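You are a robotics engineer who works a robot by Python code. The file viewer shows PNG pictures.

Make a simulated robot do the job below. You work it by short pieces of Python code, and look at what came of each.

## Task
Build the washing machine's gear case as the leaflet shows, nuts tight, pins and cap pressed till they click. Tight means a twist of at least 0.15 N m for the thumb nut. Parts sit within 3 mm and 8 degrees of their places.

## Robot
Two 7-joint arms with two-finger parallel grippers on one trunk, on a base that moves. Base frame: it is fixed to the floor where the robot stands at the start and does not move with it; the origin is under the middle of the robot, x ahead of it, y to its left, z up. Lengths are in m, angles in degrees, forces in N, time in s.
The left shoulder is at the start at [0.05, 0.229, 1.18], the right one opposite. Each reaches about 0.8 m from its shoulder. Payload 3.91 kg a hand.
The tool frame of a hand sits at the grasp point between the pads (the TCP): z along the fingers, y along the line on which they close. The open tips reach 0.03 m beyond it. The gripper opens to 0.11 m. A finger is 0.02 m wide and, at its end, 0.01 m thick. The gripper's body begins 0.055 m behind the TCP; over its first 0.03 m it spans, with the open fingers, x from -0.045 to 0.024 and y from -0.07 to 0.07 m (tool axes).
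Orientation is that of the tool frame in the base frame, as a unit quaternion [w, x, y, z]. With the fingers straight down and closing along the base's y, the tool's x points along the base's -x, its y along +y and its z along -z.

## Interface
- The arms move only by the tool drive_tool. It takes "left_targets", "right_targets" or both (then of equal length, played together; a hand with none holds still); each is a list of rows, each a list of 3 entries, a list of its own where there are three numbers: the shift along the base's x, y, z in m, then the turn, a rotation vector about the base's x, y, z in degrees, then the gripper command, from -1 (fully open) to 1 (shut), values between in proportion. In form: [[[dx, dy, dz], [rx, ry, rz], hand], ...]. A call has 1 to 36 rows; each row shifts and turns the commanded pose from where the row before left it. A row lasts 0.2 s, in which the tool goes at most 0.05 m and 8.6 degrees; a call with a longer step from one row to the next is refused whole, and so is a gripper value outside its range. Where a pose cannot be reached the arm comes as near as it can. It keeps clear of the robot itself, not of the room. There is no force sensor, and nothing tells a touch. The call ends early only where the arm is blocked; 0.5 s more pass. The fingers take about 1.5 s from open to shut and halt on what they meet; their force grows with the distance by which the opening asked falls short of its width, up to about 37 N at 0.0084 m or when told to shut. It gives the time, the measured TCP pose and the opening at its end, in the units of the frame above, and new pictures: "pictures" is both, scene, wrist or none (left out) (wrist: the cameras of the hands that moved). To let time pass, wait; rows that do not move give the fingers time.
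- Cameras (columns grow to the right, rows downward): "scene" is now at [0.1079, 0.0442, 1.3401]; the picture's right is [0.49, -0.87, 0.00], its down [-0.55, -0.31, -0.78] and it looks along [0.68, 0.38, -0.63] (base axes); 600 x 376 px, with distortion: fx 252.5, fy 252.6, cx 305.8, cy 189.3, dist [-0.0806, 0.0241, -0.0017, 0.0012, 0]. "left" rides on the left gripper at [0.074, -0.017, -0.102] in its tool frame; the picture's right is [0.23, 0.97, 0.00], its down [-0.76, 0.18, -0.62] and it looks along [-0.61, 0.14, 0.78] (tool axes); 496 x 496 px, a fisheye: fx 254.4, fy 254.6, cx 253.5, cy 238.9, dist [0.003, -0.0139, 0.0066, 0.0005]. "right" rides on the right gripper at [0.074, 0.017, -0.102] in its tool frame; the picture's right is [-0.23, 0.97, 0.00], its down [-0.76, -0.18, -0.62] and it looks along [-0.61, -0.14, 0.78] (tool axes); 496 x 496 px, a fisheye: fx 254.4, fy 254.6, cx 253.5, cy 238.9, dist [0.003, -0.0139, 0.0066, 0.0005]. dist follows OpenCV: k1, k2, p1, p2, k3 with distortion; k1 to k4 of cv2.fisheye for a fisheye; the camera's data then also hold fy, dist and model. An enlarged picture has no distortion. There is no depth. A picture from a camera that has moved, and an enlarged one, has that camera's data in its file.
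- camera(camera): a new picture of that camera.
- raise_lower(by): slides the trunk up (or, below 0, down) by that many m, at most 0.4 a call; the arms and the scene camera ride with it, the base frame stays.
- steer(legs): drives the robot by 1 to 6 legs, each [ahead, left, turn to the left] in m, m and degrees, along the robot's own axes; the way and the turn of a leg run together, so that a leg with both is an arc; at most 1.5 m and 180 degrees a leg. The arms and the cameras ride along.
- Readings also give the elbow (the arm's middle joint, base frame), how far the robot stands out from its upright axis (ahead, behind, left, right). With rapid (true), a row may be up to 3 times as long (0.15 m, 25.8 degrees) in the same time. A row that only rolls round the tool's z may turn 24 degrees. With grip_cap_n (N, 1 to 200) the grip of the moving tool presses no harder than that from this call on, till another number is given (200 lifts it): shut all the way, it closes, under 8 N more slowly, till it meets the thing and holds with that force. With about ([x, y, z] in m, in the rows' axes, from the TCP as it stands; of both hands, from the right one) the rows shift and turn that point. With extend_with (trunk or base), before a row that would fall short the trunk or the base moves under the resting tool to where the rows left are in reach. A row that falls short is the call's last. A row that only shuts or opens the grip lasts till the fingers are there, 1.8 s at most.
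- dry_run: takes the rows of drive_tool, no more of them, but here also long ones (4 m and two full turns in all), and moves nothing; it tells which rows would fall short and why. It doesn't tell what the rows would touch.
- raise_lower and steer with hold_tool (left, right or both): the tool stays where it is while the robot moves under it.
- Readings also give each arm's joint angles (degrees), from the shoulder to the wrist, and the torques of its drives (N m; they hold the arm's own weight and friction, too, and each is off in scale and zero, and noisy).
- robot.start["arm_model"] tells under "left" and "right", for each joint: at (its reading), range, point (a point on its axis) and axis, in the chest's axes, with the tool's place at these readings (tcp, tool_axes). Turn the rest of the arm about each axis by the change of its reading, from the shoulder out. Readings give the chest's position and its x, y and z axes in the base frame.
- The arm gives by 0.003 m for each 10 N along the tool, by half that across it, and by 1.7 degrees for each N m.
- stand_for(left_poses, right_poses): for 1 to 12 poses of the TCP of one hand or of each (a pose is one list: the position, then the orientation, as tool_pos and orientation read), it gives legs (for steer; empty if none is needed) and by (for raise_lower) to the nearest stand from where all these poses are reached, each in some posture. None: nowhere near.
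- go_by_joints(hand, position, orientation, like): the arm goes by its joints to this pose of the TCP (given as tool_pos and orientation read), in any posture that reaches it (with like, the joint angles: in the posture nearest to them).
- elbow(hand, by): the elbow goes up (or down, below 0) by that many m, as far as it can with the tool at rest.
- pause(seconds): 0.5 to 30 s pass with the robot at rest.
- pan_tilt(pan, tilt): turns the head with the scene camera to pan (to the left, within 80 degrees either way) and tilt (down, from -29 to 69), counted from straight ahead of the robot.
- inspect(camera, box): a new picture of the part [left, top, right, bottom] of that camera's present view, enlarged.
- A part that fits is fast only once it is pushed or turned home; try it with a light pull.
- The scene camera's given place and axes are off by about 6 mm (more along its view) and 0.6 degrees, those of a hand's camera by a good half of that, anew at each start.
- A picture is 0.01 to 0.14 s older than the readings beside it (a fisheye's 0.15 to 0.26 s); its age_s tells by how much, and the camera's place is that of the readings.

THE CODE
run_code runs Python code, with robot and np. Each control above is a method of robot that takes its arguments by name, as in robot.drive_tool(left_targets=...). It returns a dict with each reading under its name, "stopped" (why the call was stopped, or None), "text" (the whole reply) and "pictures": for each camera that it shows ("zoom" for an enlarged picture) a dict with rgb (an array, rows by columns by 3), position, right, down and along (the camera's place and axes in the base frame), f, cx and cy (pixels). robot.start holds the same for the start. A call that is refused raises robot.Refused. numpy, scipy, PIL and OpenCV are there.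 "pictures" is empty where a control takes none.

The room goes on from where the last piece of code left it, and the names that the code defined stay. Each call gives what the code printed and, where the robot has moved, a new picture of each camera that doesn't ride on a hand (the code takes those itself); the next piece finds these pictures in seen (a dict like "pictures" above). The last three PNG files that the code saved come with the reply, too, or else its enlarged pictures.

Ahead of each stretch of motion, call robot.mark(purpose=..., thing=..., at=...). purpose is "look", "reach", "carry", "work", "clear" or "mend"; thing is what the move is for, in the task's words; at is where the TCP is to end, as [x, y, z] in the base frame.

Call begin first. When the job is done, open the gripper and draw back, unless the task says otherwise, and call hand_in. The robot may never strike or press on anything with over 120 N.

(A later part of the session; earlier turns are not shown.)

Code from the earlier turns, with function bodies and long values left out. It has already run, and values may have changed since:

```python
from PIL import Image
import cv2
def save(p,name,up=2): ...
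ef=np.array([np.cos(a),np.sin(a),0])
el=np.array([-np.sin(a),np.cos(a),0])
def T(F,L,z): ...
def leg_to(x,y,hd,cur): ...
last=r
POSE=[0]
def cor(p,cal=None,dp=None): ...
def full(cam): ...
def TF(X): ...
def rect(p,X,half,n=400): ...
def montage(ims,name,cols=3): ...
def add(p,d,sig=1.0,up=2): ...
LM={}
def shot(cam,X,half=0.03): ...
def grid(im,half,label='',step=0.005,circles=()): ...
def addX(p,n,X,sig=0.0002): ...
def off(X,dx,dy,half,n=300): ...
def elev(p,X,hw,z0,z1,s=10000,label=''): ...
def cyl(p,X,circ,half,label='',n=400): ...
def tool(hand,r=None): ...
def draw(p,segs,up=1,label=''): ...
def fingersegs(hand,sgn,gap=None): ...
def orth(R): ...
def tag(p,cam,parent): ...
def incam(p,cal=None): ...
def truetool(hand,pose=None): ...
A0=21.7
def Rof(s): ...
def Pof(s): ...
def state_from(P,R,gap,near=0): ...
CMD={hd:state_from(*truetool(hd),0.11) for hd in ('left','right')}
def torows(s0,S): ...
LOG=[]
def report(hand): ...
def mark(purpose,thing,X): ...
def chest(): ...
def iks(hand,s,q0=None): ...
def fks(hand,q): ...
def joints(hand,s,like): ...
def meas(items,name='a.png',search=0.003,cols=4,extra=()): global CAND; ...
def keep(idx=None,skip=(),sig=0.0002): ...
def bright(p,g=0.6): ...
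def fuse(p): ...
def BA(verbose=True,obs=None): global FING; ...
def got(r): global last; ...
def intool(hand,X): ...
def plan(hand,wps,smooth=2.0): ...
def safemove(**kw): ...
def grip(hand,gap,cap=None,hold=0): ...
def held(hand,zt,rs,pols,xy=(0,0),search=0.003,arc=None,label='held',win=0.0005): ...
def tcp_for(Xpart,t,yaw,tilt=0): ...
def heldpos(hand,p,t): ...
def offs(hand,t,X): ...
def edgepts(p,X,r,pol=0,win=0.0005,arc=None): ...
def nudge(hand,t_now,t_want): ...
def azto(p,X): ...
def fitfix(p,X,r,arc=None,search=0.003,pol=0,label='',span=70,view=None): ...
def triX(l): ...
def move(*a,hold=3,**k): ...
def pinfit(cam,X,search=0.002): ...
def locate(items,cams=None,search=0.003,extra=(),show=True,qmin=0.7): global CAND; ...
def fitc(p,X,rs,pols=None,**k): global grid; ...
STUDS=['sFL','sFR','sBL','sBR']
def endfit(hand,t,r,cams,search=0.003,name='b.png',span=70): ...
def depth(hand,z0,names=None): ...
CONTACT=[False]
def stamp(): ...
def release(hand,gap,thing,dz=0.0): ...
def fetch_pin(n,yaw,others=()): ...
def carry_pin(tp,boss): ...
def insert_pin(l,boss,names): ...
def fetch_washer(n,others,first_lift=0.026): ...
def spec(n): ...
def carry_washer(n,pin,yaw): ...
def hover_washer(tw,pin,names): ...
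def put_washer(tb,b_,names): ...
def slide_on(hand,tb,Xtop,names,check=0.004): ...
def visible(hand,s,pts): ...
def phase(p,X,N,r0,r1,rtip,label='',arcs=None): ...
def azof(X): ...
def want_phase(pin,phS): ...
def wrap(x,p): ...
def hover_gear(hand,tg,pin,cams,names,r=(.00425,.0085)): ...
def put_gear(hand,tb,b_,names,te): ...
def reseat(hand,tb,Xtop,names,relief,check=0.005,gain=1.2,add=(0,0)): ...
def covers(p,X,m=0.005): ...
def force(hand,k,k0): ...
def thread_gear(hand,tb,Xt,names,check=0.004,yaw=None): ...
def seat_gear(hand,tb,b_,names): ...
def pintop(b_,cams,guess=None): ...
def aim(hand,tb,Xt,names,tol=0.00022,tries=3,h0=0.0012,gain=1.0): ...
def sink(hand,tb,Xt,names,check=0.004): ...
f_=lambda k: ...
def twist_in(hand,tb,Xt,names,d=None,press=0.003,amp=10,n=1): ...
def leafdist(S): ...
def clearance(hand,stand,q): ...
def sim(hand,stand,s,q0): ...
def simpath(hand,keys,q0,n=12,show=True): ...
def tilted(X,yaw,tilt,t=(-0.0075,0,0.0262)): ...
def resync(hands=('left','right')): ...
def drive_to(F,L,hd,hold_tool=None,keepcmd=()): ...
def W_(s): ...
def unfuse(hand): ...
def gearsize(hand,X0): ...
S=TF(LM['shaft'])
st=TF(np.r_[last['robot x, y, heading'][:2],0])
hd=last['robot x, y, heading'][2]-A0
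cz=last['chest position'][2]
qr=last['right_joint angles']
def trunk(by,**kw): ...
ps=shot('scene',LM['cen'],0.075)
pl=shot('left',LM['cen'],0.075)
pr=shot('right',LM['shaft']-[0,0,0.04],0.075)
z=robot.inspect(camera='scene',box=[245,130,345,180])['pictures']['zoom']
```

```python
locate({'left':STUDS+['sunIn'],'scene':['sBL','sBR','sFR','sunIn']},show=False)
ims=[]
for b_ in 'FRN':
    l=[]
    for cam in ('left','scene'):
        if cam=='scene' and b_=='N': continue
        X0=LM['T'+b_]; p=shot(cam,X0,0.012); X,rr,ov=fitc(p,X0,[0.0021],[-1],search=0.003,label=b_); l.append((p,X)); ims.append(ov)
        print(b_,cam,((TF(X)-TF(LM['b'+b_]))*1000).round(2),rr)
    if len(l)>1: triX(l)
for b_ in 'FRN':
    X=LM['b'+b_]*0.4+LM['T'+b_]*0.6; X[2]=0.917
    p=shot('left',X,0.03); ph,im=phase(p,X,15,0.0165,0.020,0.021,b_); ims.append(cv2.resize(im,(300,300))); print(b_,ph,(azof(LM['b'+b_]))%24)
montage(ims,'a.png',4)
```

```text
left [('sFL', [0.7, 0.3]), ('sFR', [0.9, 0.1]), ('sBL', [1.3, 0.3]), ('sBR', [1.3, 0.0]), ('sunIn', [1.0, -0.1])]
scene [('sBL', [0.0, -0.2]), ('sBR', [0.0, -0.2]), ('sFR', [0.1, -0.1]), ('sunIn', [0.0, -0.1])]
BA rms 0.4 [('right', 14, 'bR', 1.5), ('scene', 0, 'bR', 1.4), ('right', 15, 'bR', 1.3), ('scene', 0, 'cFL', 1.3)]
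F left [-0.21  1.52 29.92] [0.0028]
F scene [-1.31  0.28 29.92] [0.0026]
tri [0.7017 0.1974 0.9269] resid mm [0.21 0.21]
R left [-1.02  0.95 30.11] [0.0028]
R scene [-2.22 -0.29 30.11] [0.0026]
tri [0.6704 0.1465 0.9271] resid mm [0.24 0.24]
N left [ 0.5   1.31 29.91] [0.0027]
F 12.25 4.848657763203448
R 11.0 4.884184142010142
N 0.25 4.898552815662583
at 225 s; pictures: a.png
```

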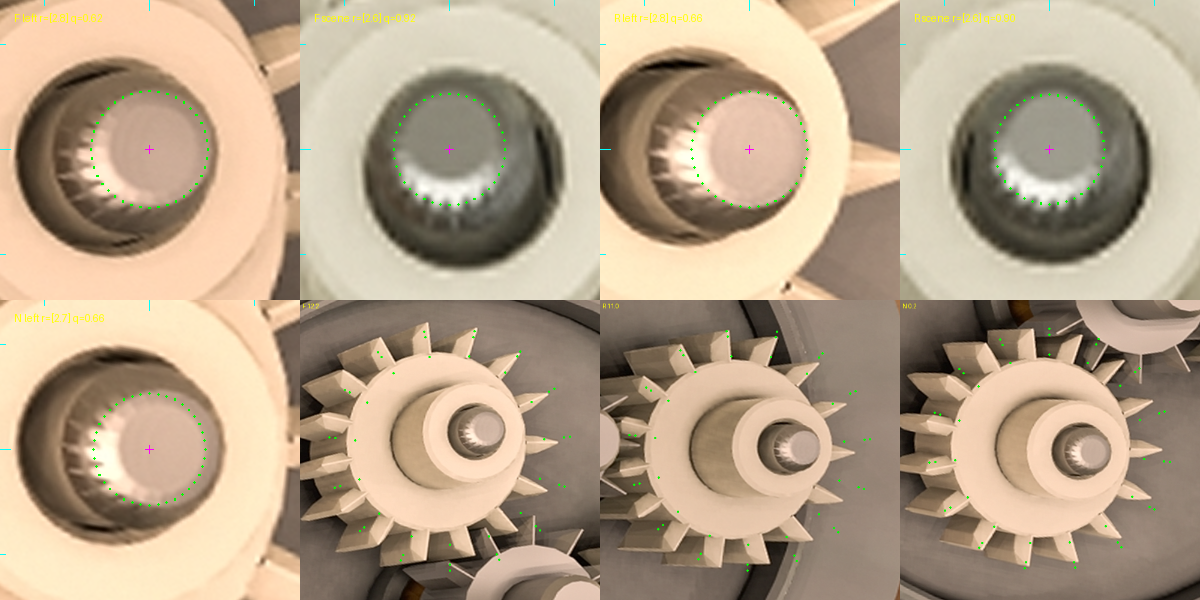

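```python
print({k:TF(LM[k]).round(4) for k in ['bF','bR','bN','cen','sunIn','TF','TR','TN']+STUDS})
ims=[]
for b_ in 'FR':
    for z,r in ((0.9245,0.0085),(0.9145,0.0153)):
        l=[]
        for cam in ('left','scene'):
            X0=LM['b'+b_].copy(); X0[2]=z; p=shot(cam,X0,0.025); X,rr,ov=fitc(p,X0,[r],[0],search=0.002,label=b_); l.append((p,X)); ims.append(ov)
        print(b_,rr); triX(l)
montage(ims,'a.png',4)
ims=[]
for X0,r,s_ in ((LM['shaft'],0.0024,0.003),(T(S[0],S[1],0.870),0.058,0.003)):
    l=[]
    for cam in ('right','left'):
        p=shot(cam,X0,r+0.012); X,rr,ov=fitc(p,X0,[r],[0],search=s_); l.append((p,X)); ims.append(cv2.resize(ov,(500,500))); print(cam,TF(X),rr)
    triX(l)
montage(ims,'b.png',4)
```

```text
{'bF': array([0.7018, 0.1969, 0.8987]), 'bR': array([0.6716, 0.1469, 0.8986]), 'bN': array([0.6433, 0.1981, 0.8987]), 'cen': array([0.6722, 0.1807, 0.8966]), 'sunIn': array([0.672 , 0.1807, 0.9258]), 'TF': array([0.6992, 0.1959, 0.9286]), 'TR': array([0.6704, 0.1451, 0.9287]), 'TN': array([0.6435, 0.198 , 0.9286]), 'sFL': array([0.6154, 0.2397, 0.9172]), 'sFR': array([0.6132, 0.1239, 0.9172]), 'sBL': array([0.7313, 0.2376, 0.9172]), 'sBR': array([0.7291, 0.1217, 0.9174])}
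F [0.0083]
tri [0.702  0.197  0.9237] resid mm [0.08 0.08]
F [0.0157]
tri [0.7021 0.1971 0.9147] resid mm [0.01 0.01]
R [0.0083]
tri [0.6709 0.1466 0.9236] resid mm [0.04 0.04]
R [0.0157]
tri [0.6711 0.1467 0.9147] resid mm [0.02 0.02]
right [ 0.5967 -0.0127  0.9262] [0.0024]
left [ 0.5958 -0.0114  0.9262] [0.0024]
tri [ 0.5962 -0.0124  0.9258] resid mm [0.58 0.58]
right [ 0.5958 -0.0137  0.87  ] [0.0578]
left [ 0.5972 -0.0094  0.87  ] [0.0577]
tri [ 0.5965 -0.013   0.8673] resid mm [0.05 0.05]
at 225 s; pictures: a.png, b.png
```

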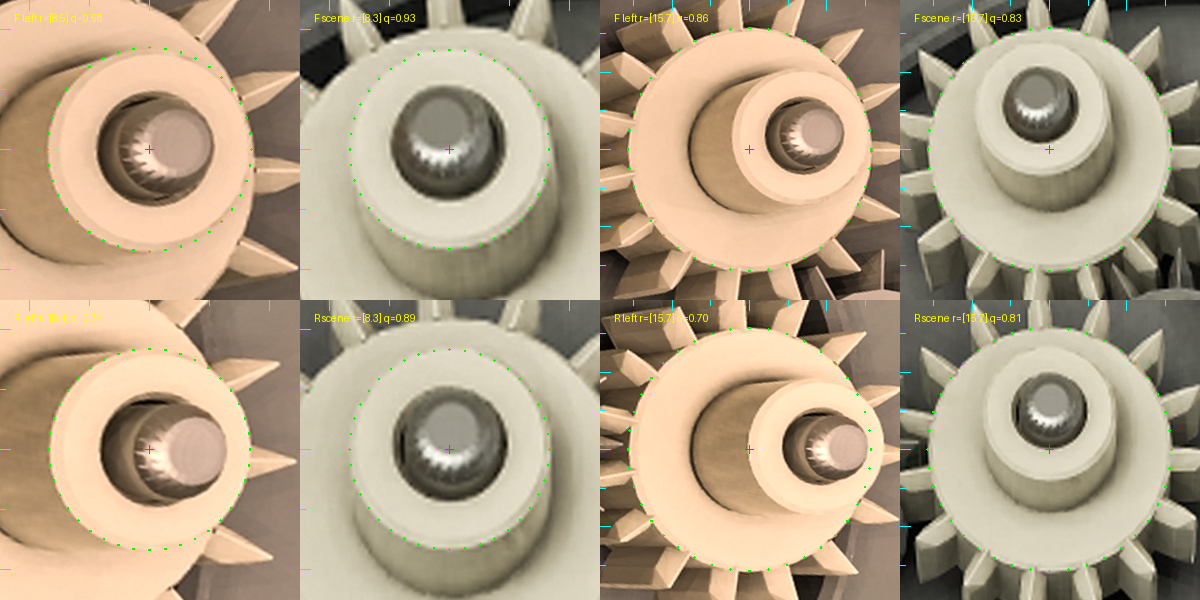

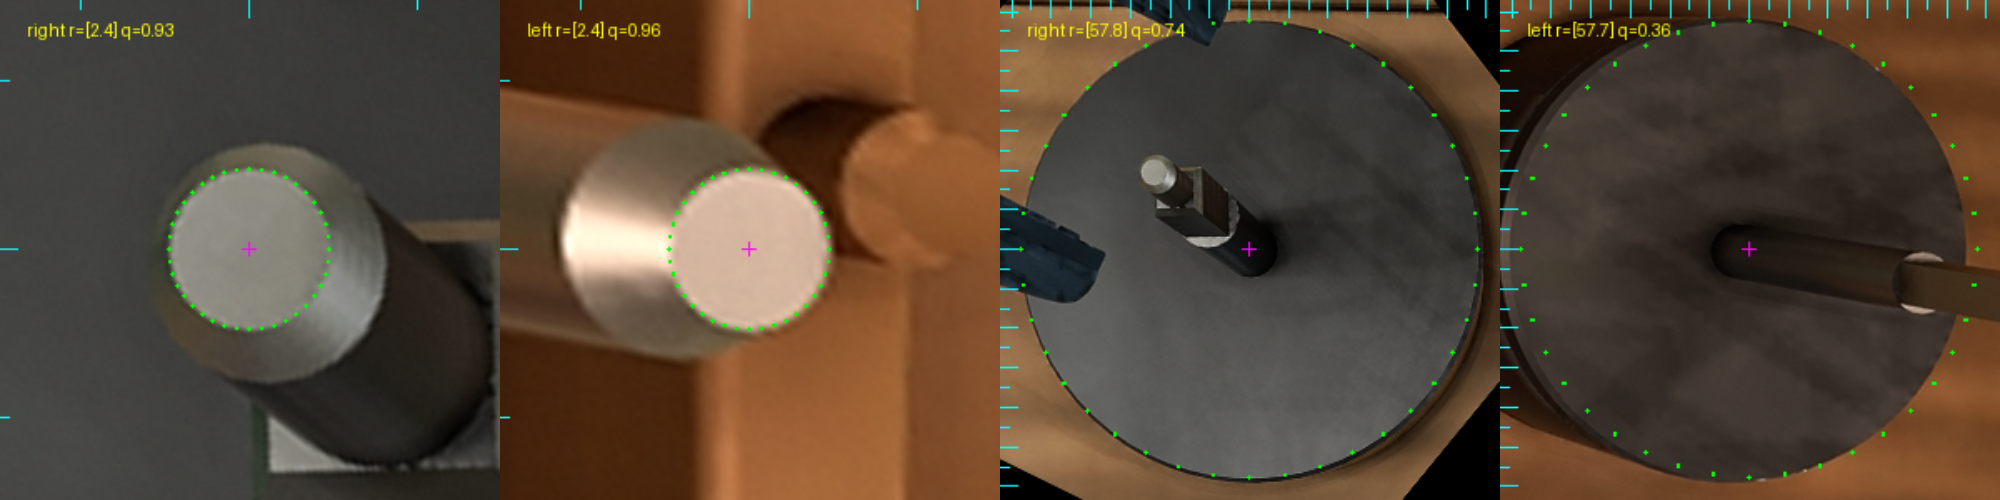

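```python
Xs=T(0.5966,-0.0127,0.8995); d=offs('right',(0,0,0),Xs)
e=TF(truetool('right')[0])-CMD['right'][:3]
safemove(right=[dict(dF=d[0],dL=d[1],z=0.94,v=0.02),dict(z=0.8995,gap=0.028,v=0.02)],smooth=1.5)
p=shot('right',LM['shaft'],0.02); Xt_,rr,ov=fitc(p,T(0.5966,-0.0127,0.9258),[0.0024],[-1],search=0.004); print(intool('right',Xt_)*1000,rr)
montage([cv2.resize(ov,(496,496)),full('right')['rgb']],'a.png',2)
```

```text
target - part (F,L,z) mm [ -2.56  -1.64 -72.79] | true-cmd [-0.42  0.04  0.29] tilt [-0.01 -0.05]
9 rows: every row is in reach
right cmd [ 0.597  -0.0127  0.8995 63.6799  0.      0.      0.028 ] | meas-cmd mm [2.2 1.3 3. ] deg [-0.   0.1  0.1] gap 0.0279 q [71, 52, -108, 134, 58, -75, 29]
[  4.6192   3.37   -25.5929] [0.0019]
at 227 s; pictures: scene, a.png
```

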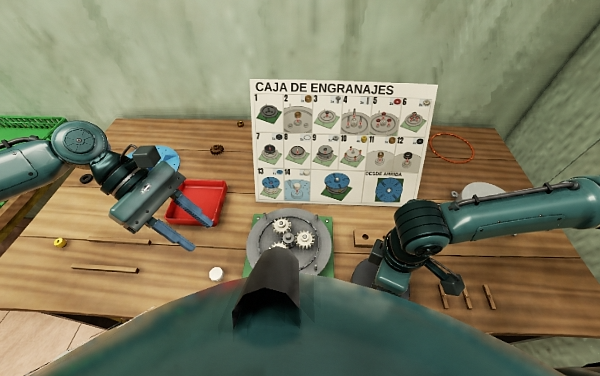

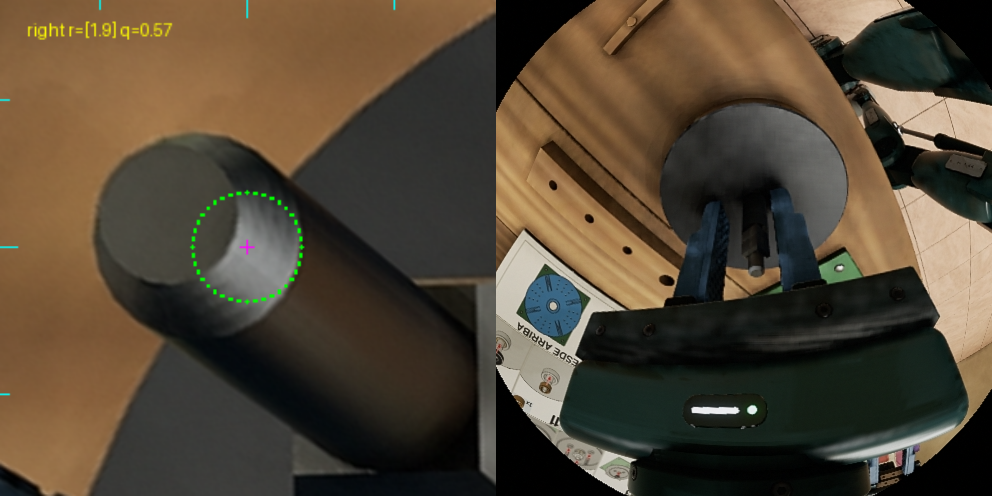

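```python
unfuse('right')
p=shot('right',LM['shaft'],0.02); X0=Xt_+0.0011*ef+0.0027*el
Xt2,rr,ov=fitc(p,X0,[0.0024],[0],search=0.002); print(intool('right',Xt2)*1000,rr)
X1=T(0.5966,-0.0127,0.866); p2=shot('right',X1,0.07); Xp,rr2,ov2=fitc(p2,X1,[0.0590],[0],search=0.005,win=0.0008); print(intool('right',Xp)*1000,rr2)
# the shaft is vertical: heights from both rays
o=cor(p)['position']
for z in (0.862,0.864,0.866,0.868):
    print(z,(intool('right',o+(Xp-o)*(z-o[2])/(Xp[2]-o[2]))*1000).round(1),rr2*(z-o[2])/(Xp[2]-o[2]))
for z in (0.922,0.924,0.926,0.928):
    print(z,(intool('right',o+(Xt2-o)*(z-o[2])/(Xt2[2]-o[2]))*1000).round(1),rr*(z-o[2])/(Xt2[2]-o[2]))
print(TF(truetool('right')[0]),last['chest position'])
montage([cv2.resize(ov,(600,600)),cyl(bright(p2),Xp,[(0.866,0.059),(0.866,0.007)],0.065,n=600)],'a.png',2)
```

```text
[  0.2816   3.2861 -24.2751] [0.0024]
[ 0.9351  3.3116 35.5243] [0.0593]
0.862 [-1.4  2.9 39.5] [0.0611]
0.864 [-0.2  3.1 37.5] [0.0602]
0.866 [ 0.9  3.3 35.5] [0.0593]
0.868 [ 2.1  3.5 33.5] [0.0584]
0.922 [ -3.6   2.5 -20.5] [0.0026]
0.924 [ -1.6   2.9 -22.5] [0.0025]
0.926 [  0.5   3.3 -24.5] [0.0024]
0.928 [  2.6   3.7 -26.5] [0.0024]
[ 0.5987 -0.0121  0.9015] [0.2412, 0.2484, 1.2494]
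at 227 s; pictures: a.png
```

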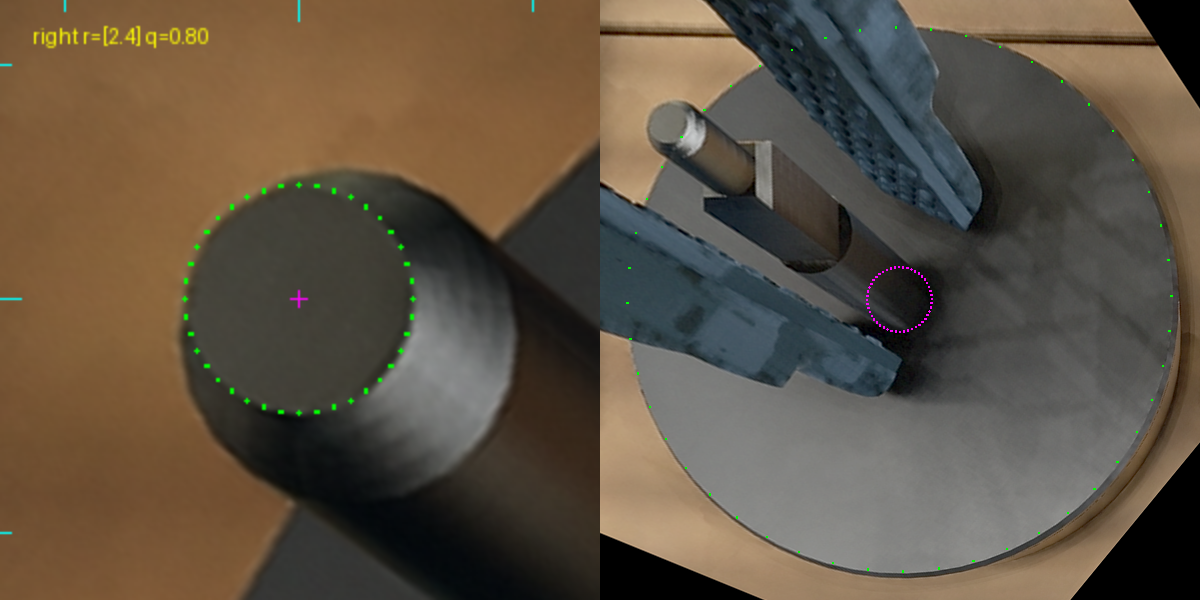

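```python
w=nudge('right',(0.0003,0.0033,0.0345),(0,0,0.0335)); w['gap']=0.02
move(right=[w],smooth=0,hold=0,quiet=True)
grip('right',0,200,hold=1)
unfuse('right')
P,R=truetool('right')
p=shot('right',P+R@[0,0,-0.026],0.015); Xt2,rr,ov=fitc(p,P+R@[0,0,-0.026],[0.0024],[0],search=0.003); print(intool('right',Xt2)*1000,rr)
X1=P+R@[0,0,0.0335]; p2=shot('right',X1,0.07); Xp,rr2,ov2=fitc(p2,X1,[0.0590],[0],search=0.003,win=0.0005); print(intool('right',Xp)*1000,rr2)
report('right')
montage([cv2.resize(ov,(600,600)),cyl(bright(p2),Xp,[(Xp[2],rr2[0]),(Xp[2],0.007)],0.065,n=600)],'a.png',2)
```

```text
right gap 0.0133 
[ -0.4208  -0.3337 -26.0001] [0.0024]
[ 0.4042 -0.2125 33.4999] [0.0592]
right cmd [ 0.5939 -0.0115  0.8985 63.6799  0.      0.      0.    ] | meas-cmd mm [3.1 0.1 0.2] deg [-0.   0.1  0.1] gap 0.0133 q [71, 52, -109, 134, 57, -75, 29]
at 229 s; pictures: scene, a.png
```

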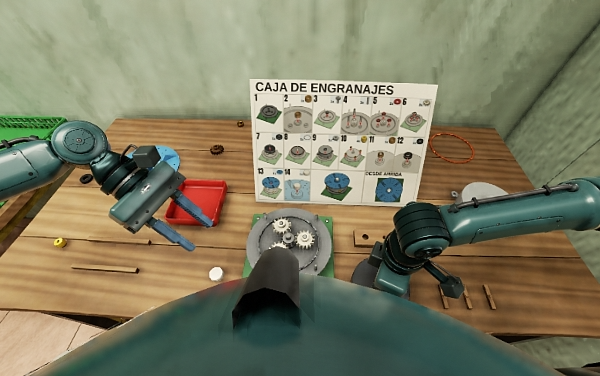

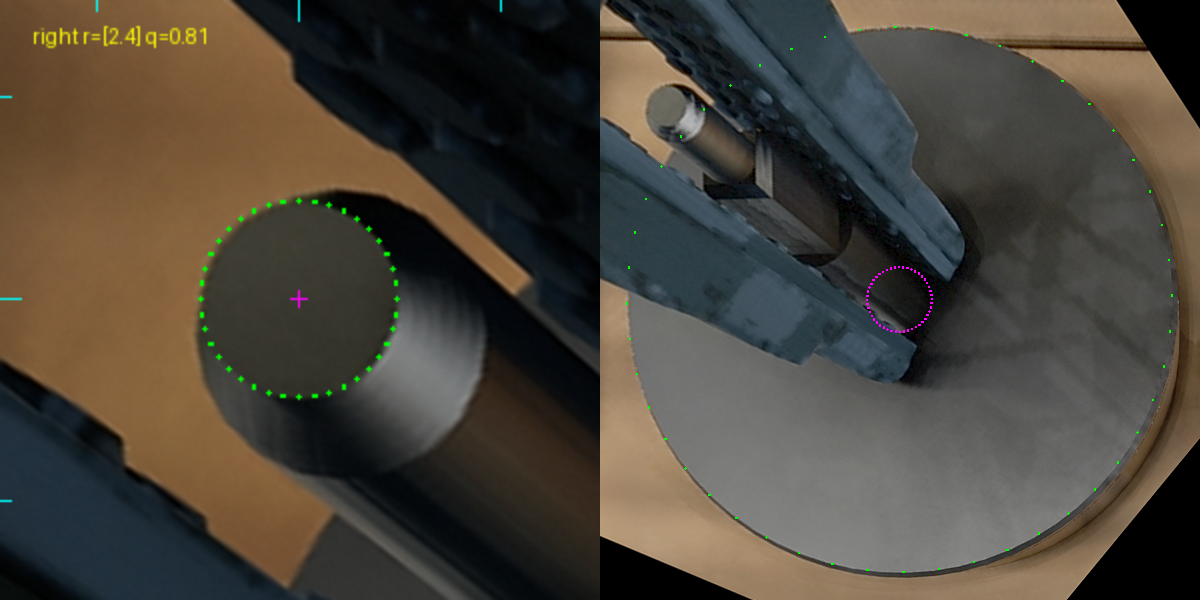

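```python
C=TF(LM['cen']); tR=np.array([0.0005,-0.0002,0.033])
mark('carry','ring gear',T(C[0],C[1],0.963))
Xh=TF(tcp_for(T(C[0],C[1],0.961),tR,55))
safemove(right=[dict(dF=0.003,dz=0.02,v=0.02),dict(F=0.615,L=0.02,z=0.985,v=0.035),dict(F=0.635,L=0.07,z=1.003,v=0.035),dict(F=Xh[0],L=Xh[1],z=1.0,yaw=55,v=0.035),dict(z=Xh[2],v=0.01)])
locate({'right':['sFR','sBR','sFL'],'left':['sFL','sBL','sBR','sFR']},show=False,search=0.004)
P,R=truetool('right'); X1=P+R@tR; l=[];ims=[]
for cam in ('right','left'):
    p=shot(cam,X1,0.07); Xp,rr2,ov2=fitc(p,X1,[0.0588],[0],search=0.002,win=0.0005); l.append((p,Xp)); print(cam,TF(Xp),rr2)
    ims.append(cyl(bright(p),Xp,[(Xp[2],rr2[0]),(Xp[2]-0.027,0.0595)],0.1,n=900))
triX(l); offs('right',tR,T(C[0],C[1],0.93))
montage(ims,'a.png',2)
```

```text
14 rows: every row is in reach
right cmd [ 0.6724  0.1812  0.994  55.      0.      0.      0.    ] | meas-cmd mm [2.4 1.6 0.3] deg [-0.   0.2 -0.1] gap 0.0133 q [83, 14, -95, 106, 82, -86, 42]
right [('sFR', [-1.3, -0.8]), ('sBR', [-1.7, -0.8]), ('sFL', [-1.3, -1.0])]
left [('sFL', [0.4, 0.1]), ('sBL', [1.0, 0.0])]
BA rms 0.4 [('right', 14, 'bR', 1.5), ('scene', 0, 'bR', 1.4), ('right', 15, 'bR', 1.3), ('scene', 0, 'cFL', 1.3)]
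right [0.674  0.1818 0.9616] [0.059]
left [0.6739 0.1814 0.9616] [0.0589]
tri [0.6739 0.1817 0.9619] resid mm [0.01 0.01]
target - part (F,L,z) mm [ -1.87  -1.26 -31.63] | true-cmd [1.75 1.23 0.63] tilt [ 0.16 -0.14]
at 231 s; pictures: scene, a.png
```

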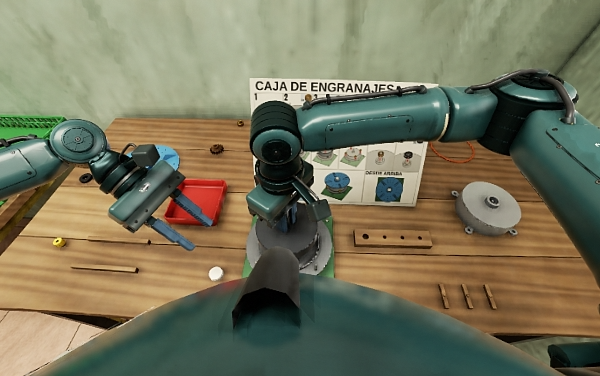

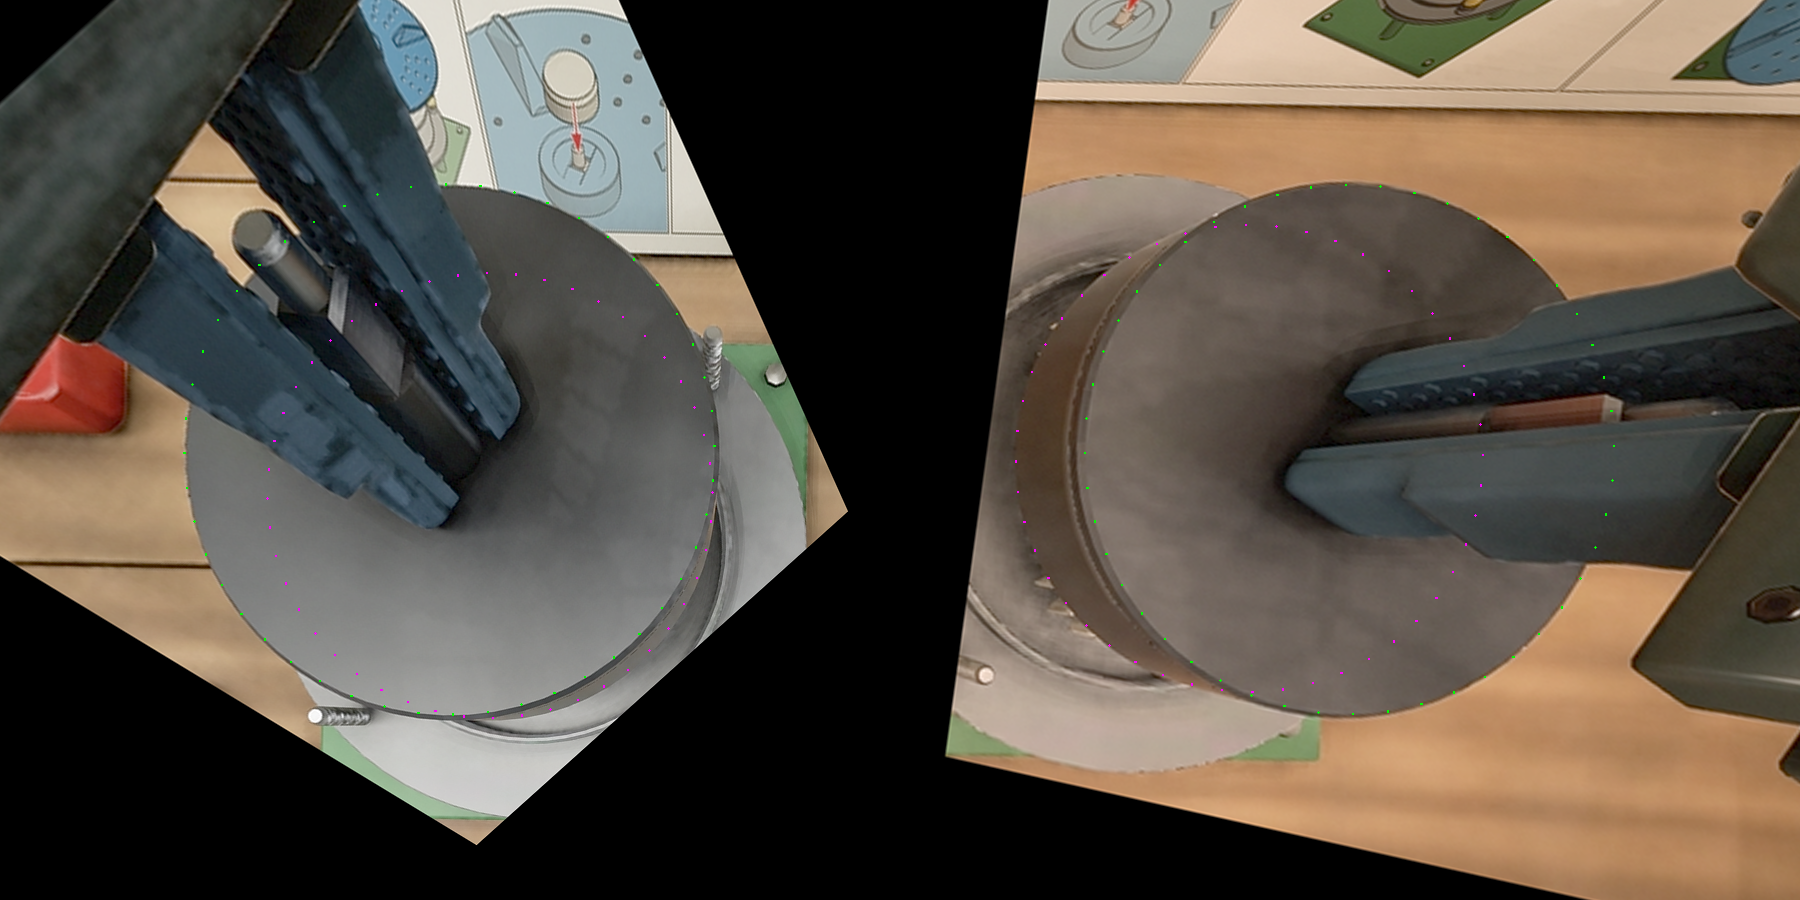

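```python
tR=intool('right',T(0.6739,0.1817,0.9619)); print(tR*1000)
d=offs('right',tR,T(C[0],C[1],0.9445))
move(right=[dict(dF=d[0],dL=d[1],dz=-0.006,v=0.006),dict(dz=d[2]+0.006,v=0.006)],smooth=1)
locate({'right':['sFR','sBR','sFL']},show=False,search=0.004)
def ringpos(cams=('right','left'),t=None,hand='right',r=0.0588,hz=0.027,name='a.png'):
    P,R=truetool(hand); X1=P+R@(tR if t is None else t); l=[];ims=[]
    for cam in cams:
        p=shot(cam,X1,r+0.04); p2=shot(cam,X1,r+0.008); Xp,rr2,ov2=fitc(p2,X1,[r],[0],search=0.002,win=0.0005); l.append((p2,Xp)); print(cam,TF(Xp),rr2)
        ims.append(cyl(bright(p),Xp,[(Xp[2],rr2[0]),(Xp[2]-hz,r+0.0007)],r+0.04,n=900))
    montage(ims,name,2); return triX(l)
X=ringpos(); print((TF(X)-C)*1000); offs('right',tR,T(C[0],C[1],0.93))
```

```text
[ 0.7993 -0.1644 32.733 ]
target - part (F,L,z) mm [ -1.67  -1.03 -17.4 ] | true-cmd [1.75 1.23 0.63] tilt [ 0.16 -0.14]
right cmd [ 0.6707  0.1802  0.9766 55.      0.      0.      0.    ] | meas-cmd mm [ 2.   0.6 -0.3] deg [-0.   0.2 -0.1] gap 0.0133 q [82, 14, -96, 106, 80, -84, 42]
right [('sFR', [-0.7, -0.6]), ('sBR', [-0.6, -0.7]), ('sFL', [-0.7, -0.2])]
BA rms 0.4 [('right', 14, 'bR', 1.5), ('scene', 0, 'bR', 1.4), ('right', 15, 'bR', 1.3), ('scene', 0, 'cFL', 1.3)]
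right [0.6714 0.1801 0.9434] [0.0588]
left [0.6721 0.1798 0.9434] [0.0591]
tri [0.6717 0.18   0.9435] resid mm [0.37 0.37]
[-0.4837 -0.6185 46.8469]
target - part (F,L,z) mm [  0.74   0.49 -13.43] | true-cmd [ 1.04  0.76 -0.44] tilt [ 0.09 -0.13]
at 233 s; pictures: scene, a.png
```

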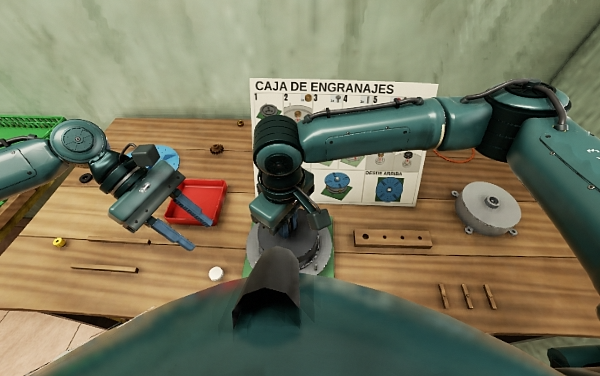

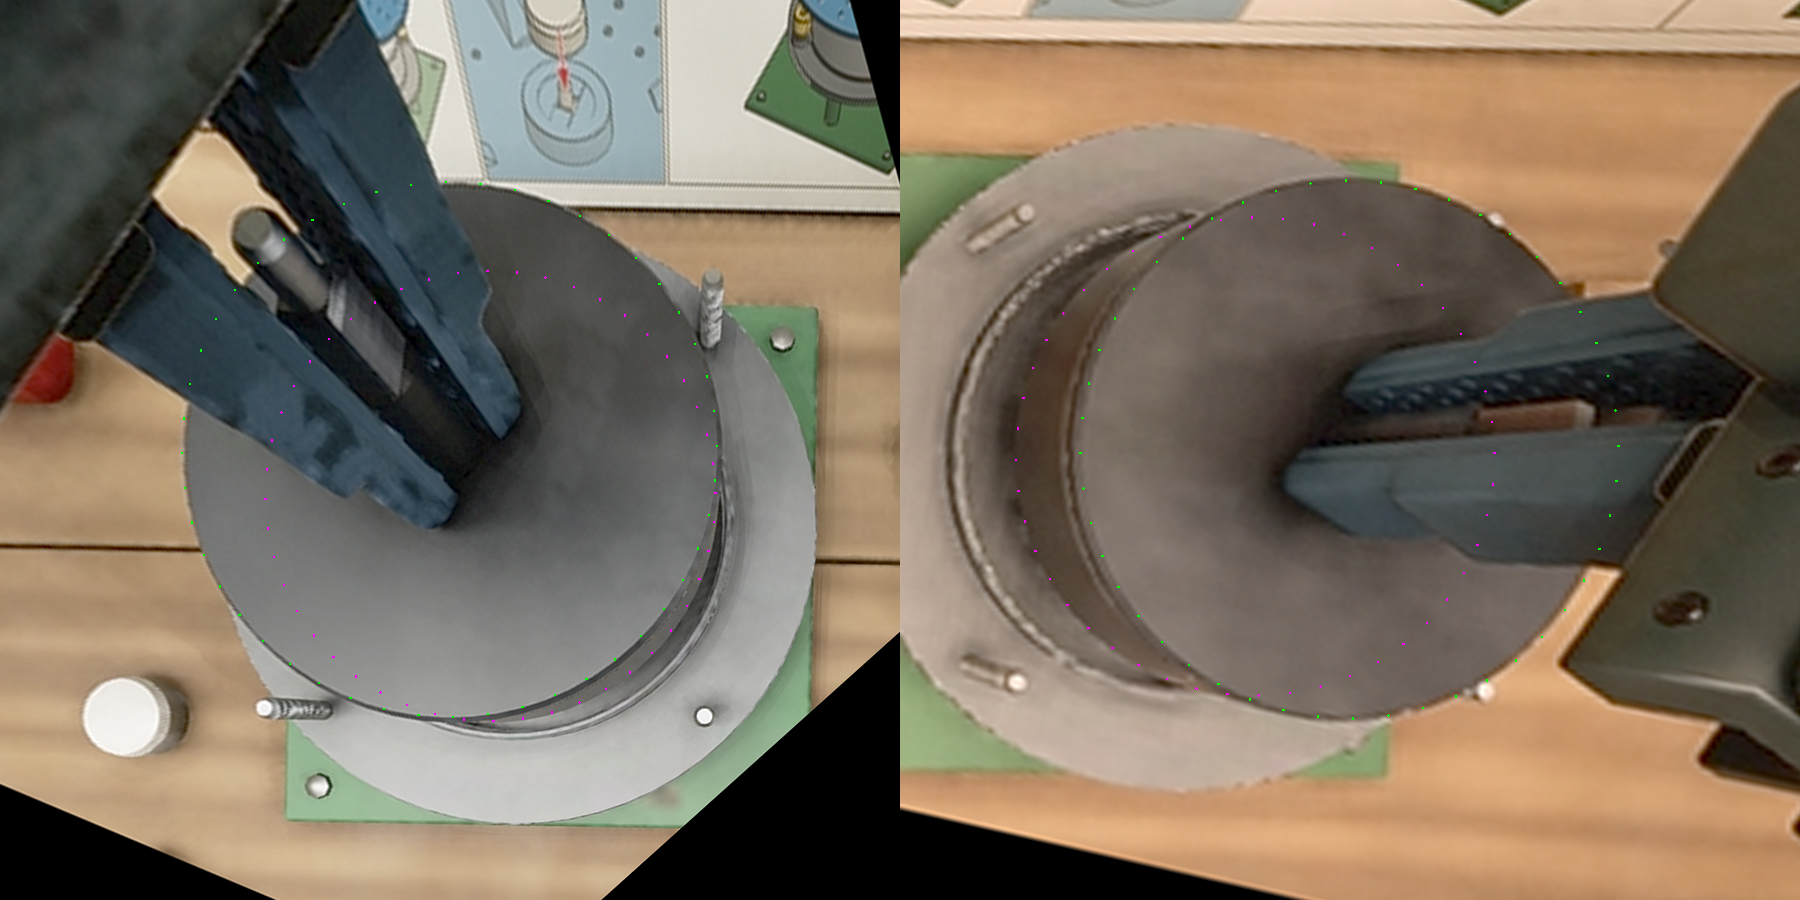

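```python
k0=POSE[0]; CONTACT[0]=True
move(right=[dict(dF=0.0007,dL=0.0005,rows=1),dict(dz=-0.0065,v=0.002)],smooth=1)
locate({'right':['sFR','sBR','sFL']},show=False,search=0.004); CONTACT[0]=False
offs('right',tR,T(C[0],C[1],0.93)); print(force('right',POSE[0],k0))
```

```text
right cmd [ 0.6714  0.1807  0.9701 55.      0.      0.      0.    ] | meas-cmd mm [ 1.   0.4 -0.8] deg [-0.   0.2 -0.1] gap 0.0133 q [81, 14, -97, 106, 79, -84, 42]
right [('sFR', [0.4, -0.3]), ('sBR', [0.2, -0.3]), ('sFL', [0.4, -0.3])]
BA rms 0.4 [('right', 14, 'bR', 1.5), ('scene', 0, 'bR', 1.4), ('right', 15, 'bR', 1.3), ('scene', 0, 'cFL', 1.3)]
target - part (F,L,z) mm [ 0.47  0.48 -6.55] | true-cmd [ 0.6   0.28 -0.82] tilt [ 0.1  -0.14]
(array([0.0182, 0.0903, 0.1704]), array([ 0.18, -0.06, -0.02,  0.17, -0.03,  0.02,  0.  ]))
at 235 s; pictures: scene, 1191_zoom.png, 1192_zoom.png, 1193_zoom.png
```

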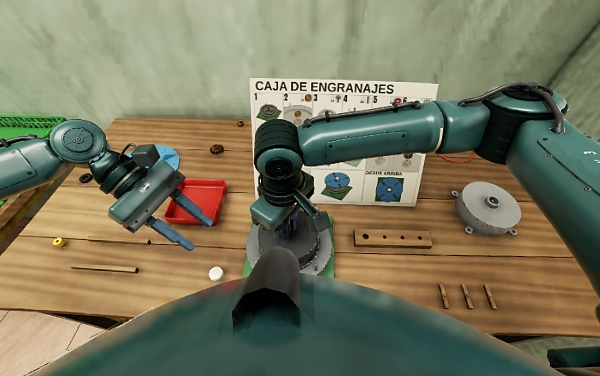

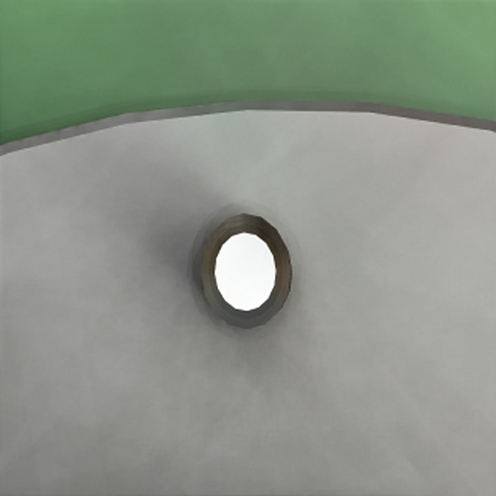

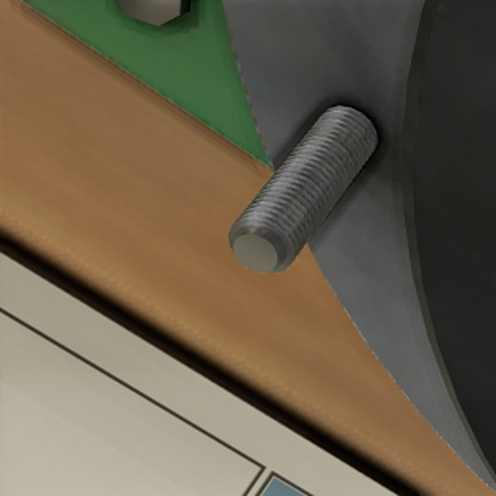

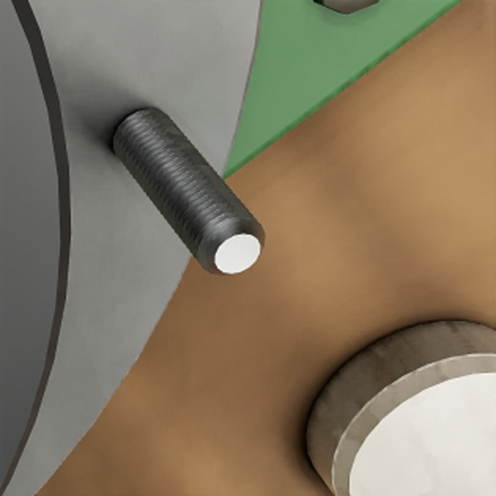

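```python
CONTACT[0]=True
move(right=[dict(dF=0.0005,dL=0.0004,dz=-0.002,v=0.002),dict(dz=-0.006,v=0.002)],smooth=1)
locate({'right':['sFR','sBR','sFL']},show=False,search=0.004); CONTACT[0]=False
offs('right',tR,T(C[0],C[1],0.93)); print(force('right',POSE[0],k0))
X=ringpos()
```

```text
right cmd [ 0.6719  0.1811  0.9621 55.      0.      0.      0.    ] | meas-cmd mm [0.8 0.9 2.8] deg [-0.   0.1 -0.1] gap 0.0133 q [80, 14, -97, 105, 78, -84, 42]
right [('sFR', [-0.1, -0.0]), ('sBR', [-0.1, -0.0]), ('sFL', [-0.1, 0.2])]
BA rms 0.4 [('right', 14, 'bR', 1.5), ('scene', 0, 'bR', 1.4), ('right', 15, 'bR', 1.3), ('scene', 0, 'cFL', 1.3)]
target - part (F,L,z) mm [-0.3  -0.51 -1.16] | true-cmd [0.9  0.86 1.79] tilt [ 0.08 -0.1 ]
(array([-0.1562, -0.0679, -5.8825]), array([-1.94, -0.27, -1.83, -0.27, -0.01, -0.06,  0.01]))
right [0.6724 0.1811 0.9312] [0.0587]
left [0.673  0.181  0.9312] [0.0588]
tri [0.6727 0.1811 0.9311] resid mm [0.3 0.3]
at 237 s; pictures: scene, a.png
```

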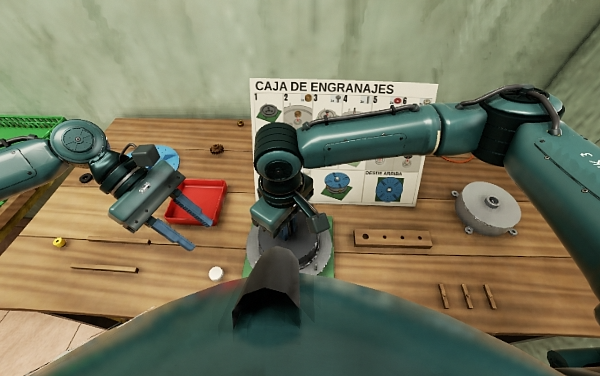

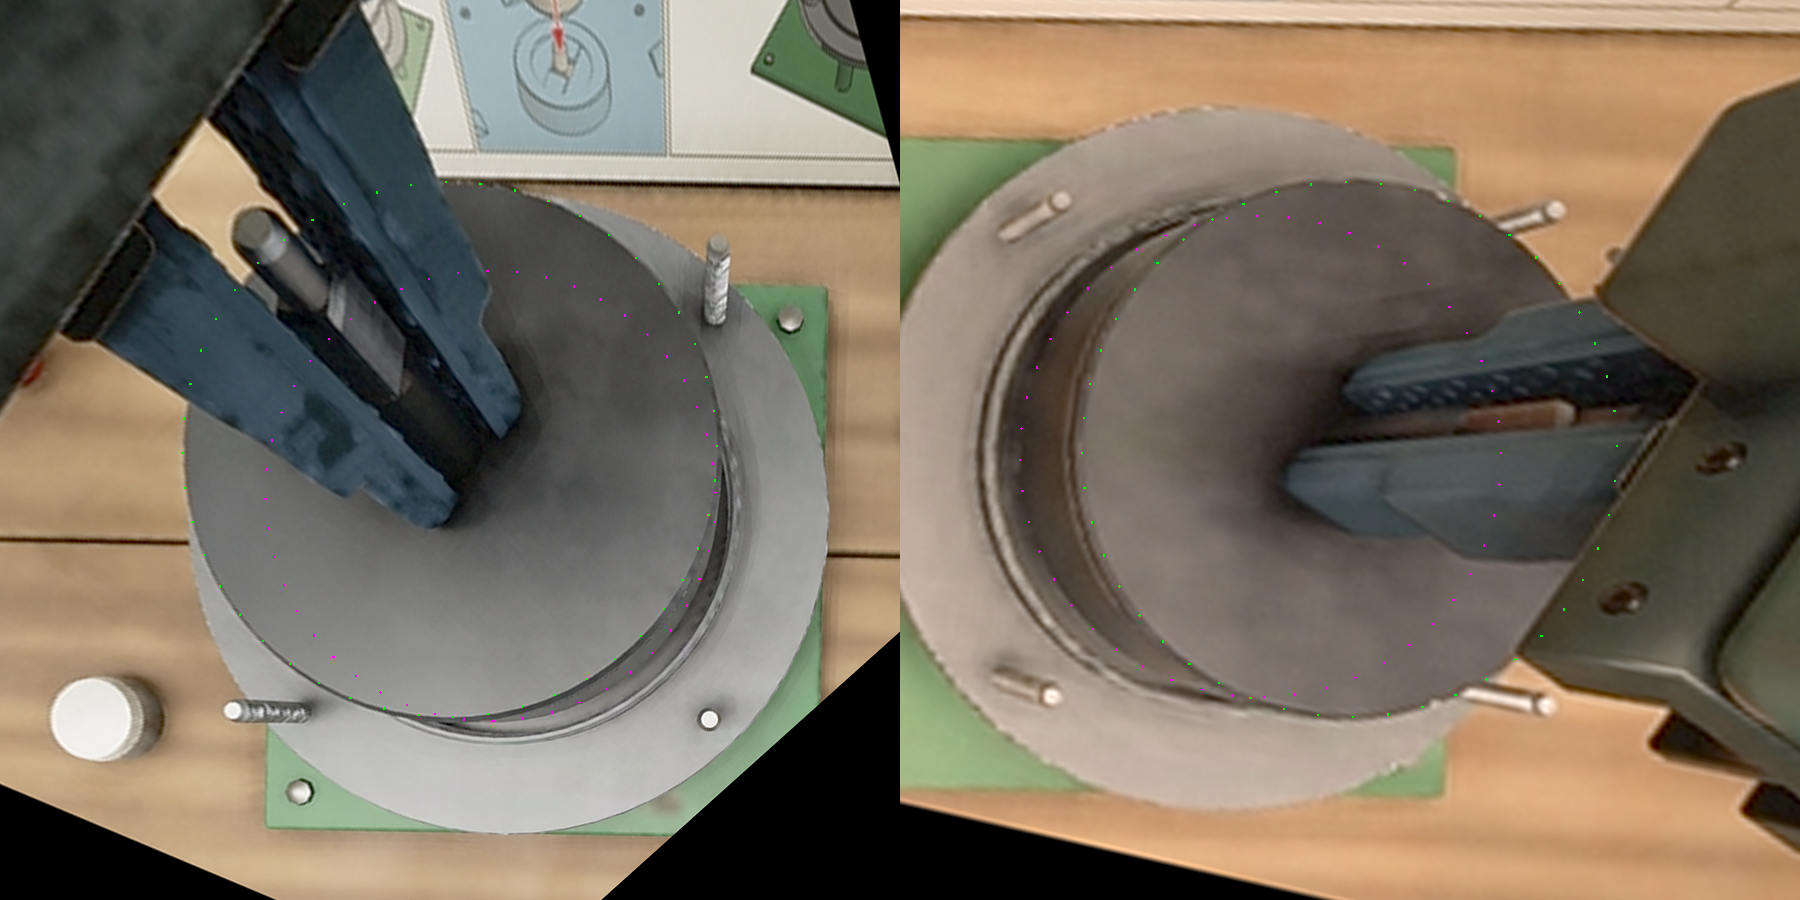

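```python
mark('clear','ring gear',Pof(CMD['right'])+[0,0,0.07])
move(right=[dict(dz=0.002,gap=0.02,rows=1),dict(gap=0.03,rows=1),dict(z=1.04,v=0.03)],smooth=1)
locate({'right':STUDS,'left':STUDS},show=False,search=0.004)
l=[];ims=[]
for cam in ('right','left','scene'):
    X0=T(C[0],C[1],0.9311); p=shot(cam,X0,0.07); Xp,rr2,ov2=fitc(p,X0,[0.0588],[0],search=0.002,win=0.0005); print(cam,((TF(Xp)-C)*1000).round(2),rr2); ims.append(cyl(bright(p),Xp,[(Xp[2],rr2[0])],0.07,n=500))
for cam in ('right','left','scene'):
    X0=T(C[0],C[1],0.991); p=shot(cam,X0,0.012); Xp,rr2,ov2=fitc(p,X0,[0.0024],[0],search=0.003); print(cam,((TF(Xp)-C)*1000).round(2),rr2); l.append((p,Xp)); ims.append(cv2.resize(ov2,(500,500)))
Xtip=triX(l); montage(ims,'a.png',3)
mark('look','O-ring',Pof(CMD['right']))
r=robot.pan_tilt(pan=-65,tilt=52); got(r); stamp(); PW=full('scene'); save(PW,'b.png',3)
```

```text
right cmd [ 0.6719  0.1811  1.04   55.      0.      0.      0.03  ] | meas-cmd mm [0.1 0.  0.5] deg [-0.   0.1 -0.1] gap 0.0305 q [87, 14, -90, 107, 87, -90, 42]
right [('sFL', [-0.5, -0.1]), ('sFR', [-0.5, -0.6]), ('sBL', [0.1, -0.0]), ('sBR', [-0.0, -0.6])]
left [('sFL', [0.5, 0.1]), ('sFR', [0.6, -0.0]), ('sBL', [0.9, 0.1]), ('sBR', [1.0, -0.1])]
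BA rms 0.4 [('right', 14, 'bR', 1.5), ('scene', 0, 'bR', 1.4), ('right', 15, 'bR', 1.3), ('scene', 0, 'cFL', 1.3)]
right [ 0.2   0.48 34.48] [0.0588]
left [ 0.2   0.53 34.48] [0.0588]
scene [ 0.38  0.78 34.48] [0.0589]
right [ 0.14  0.55 94.38] [0.0024]
left [ 0.12  0.62 94.38] [0.0024]
scene [ 0.5   0.71 94.38] [0.0026]
tri [0.6724 0.1813 0.9911] resid mm [0.13 0.11 0.21]
at 241 s; pictures: scene, a.png, b.png
```

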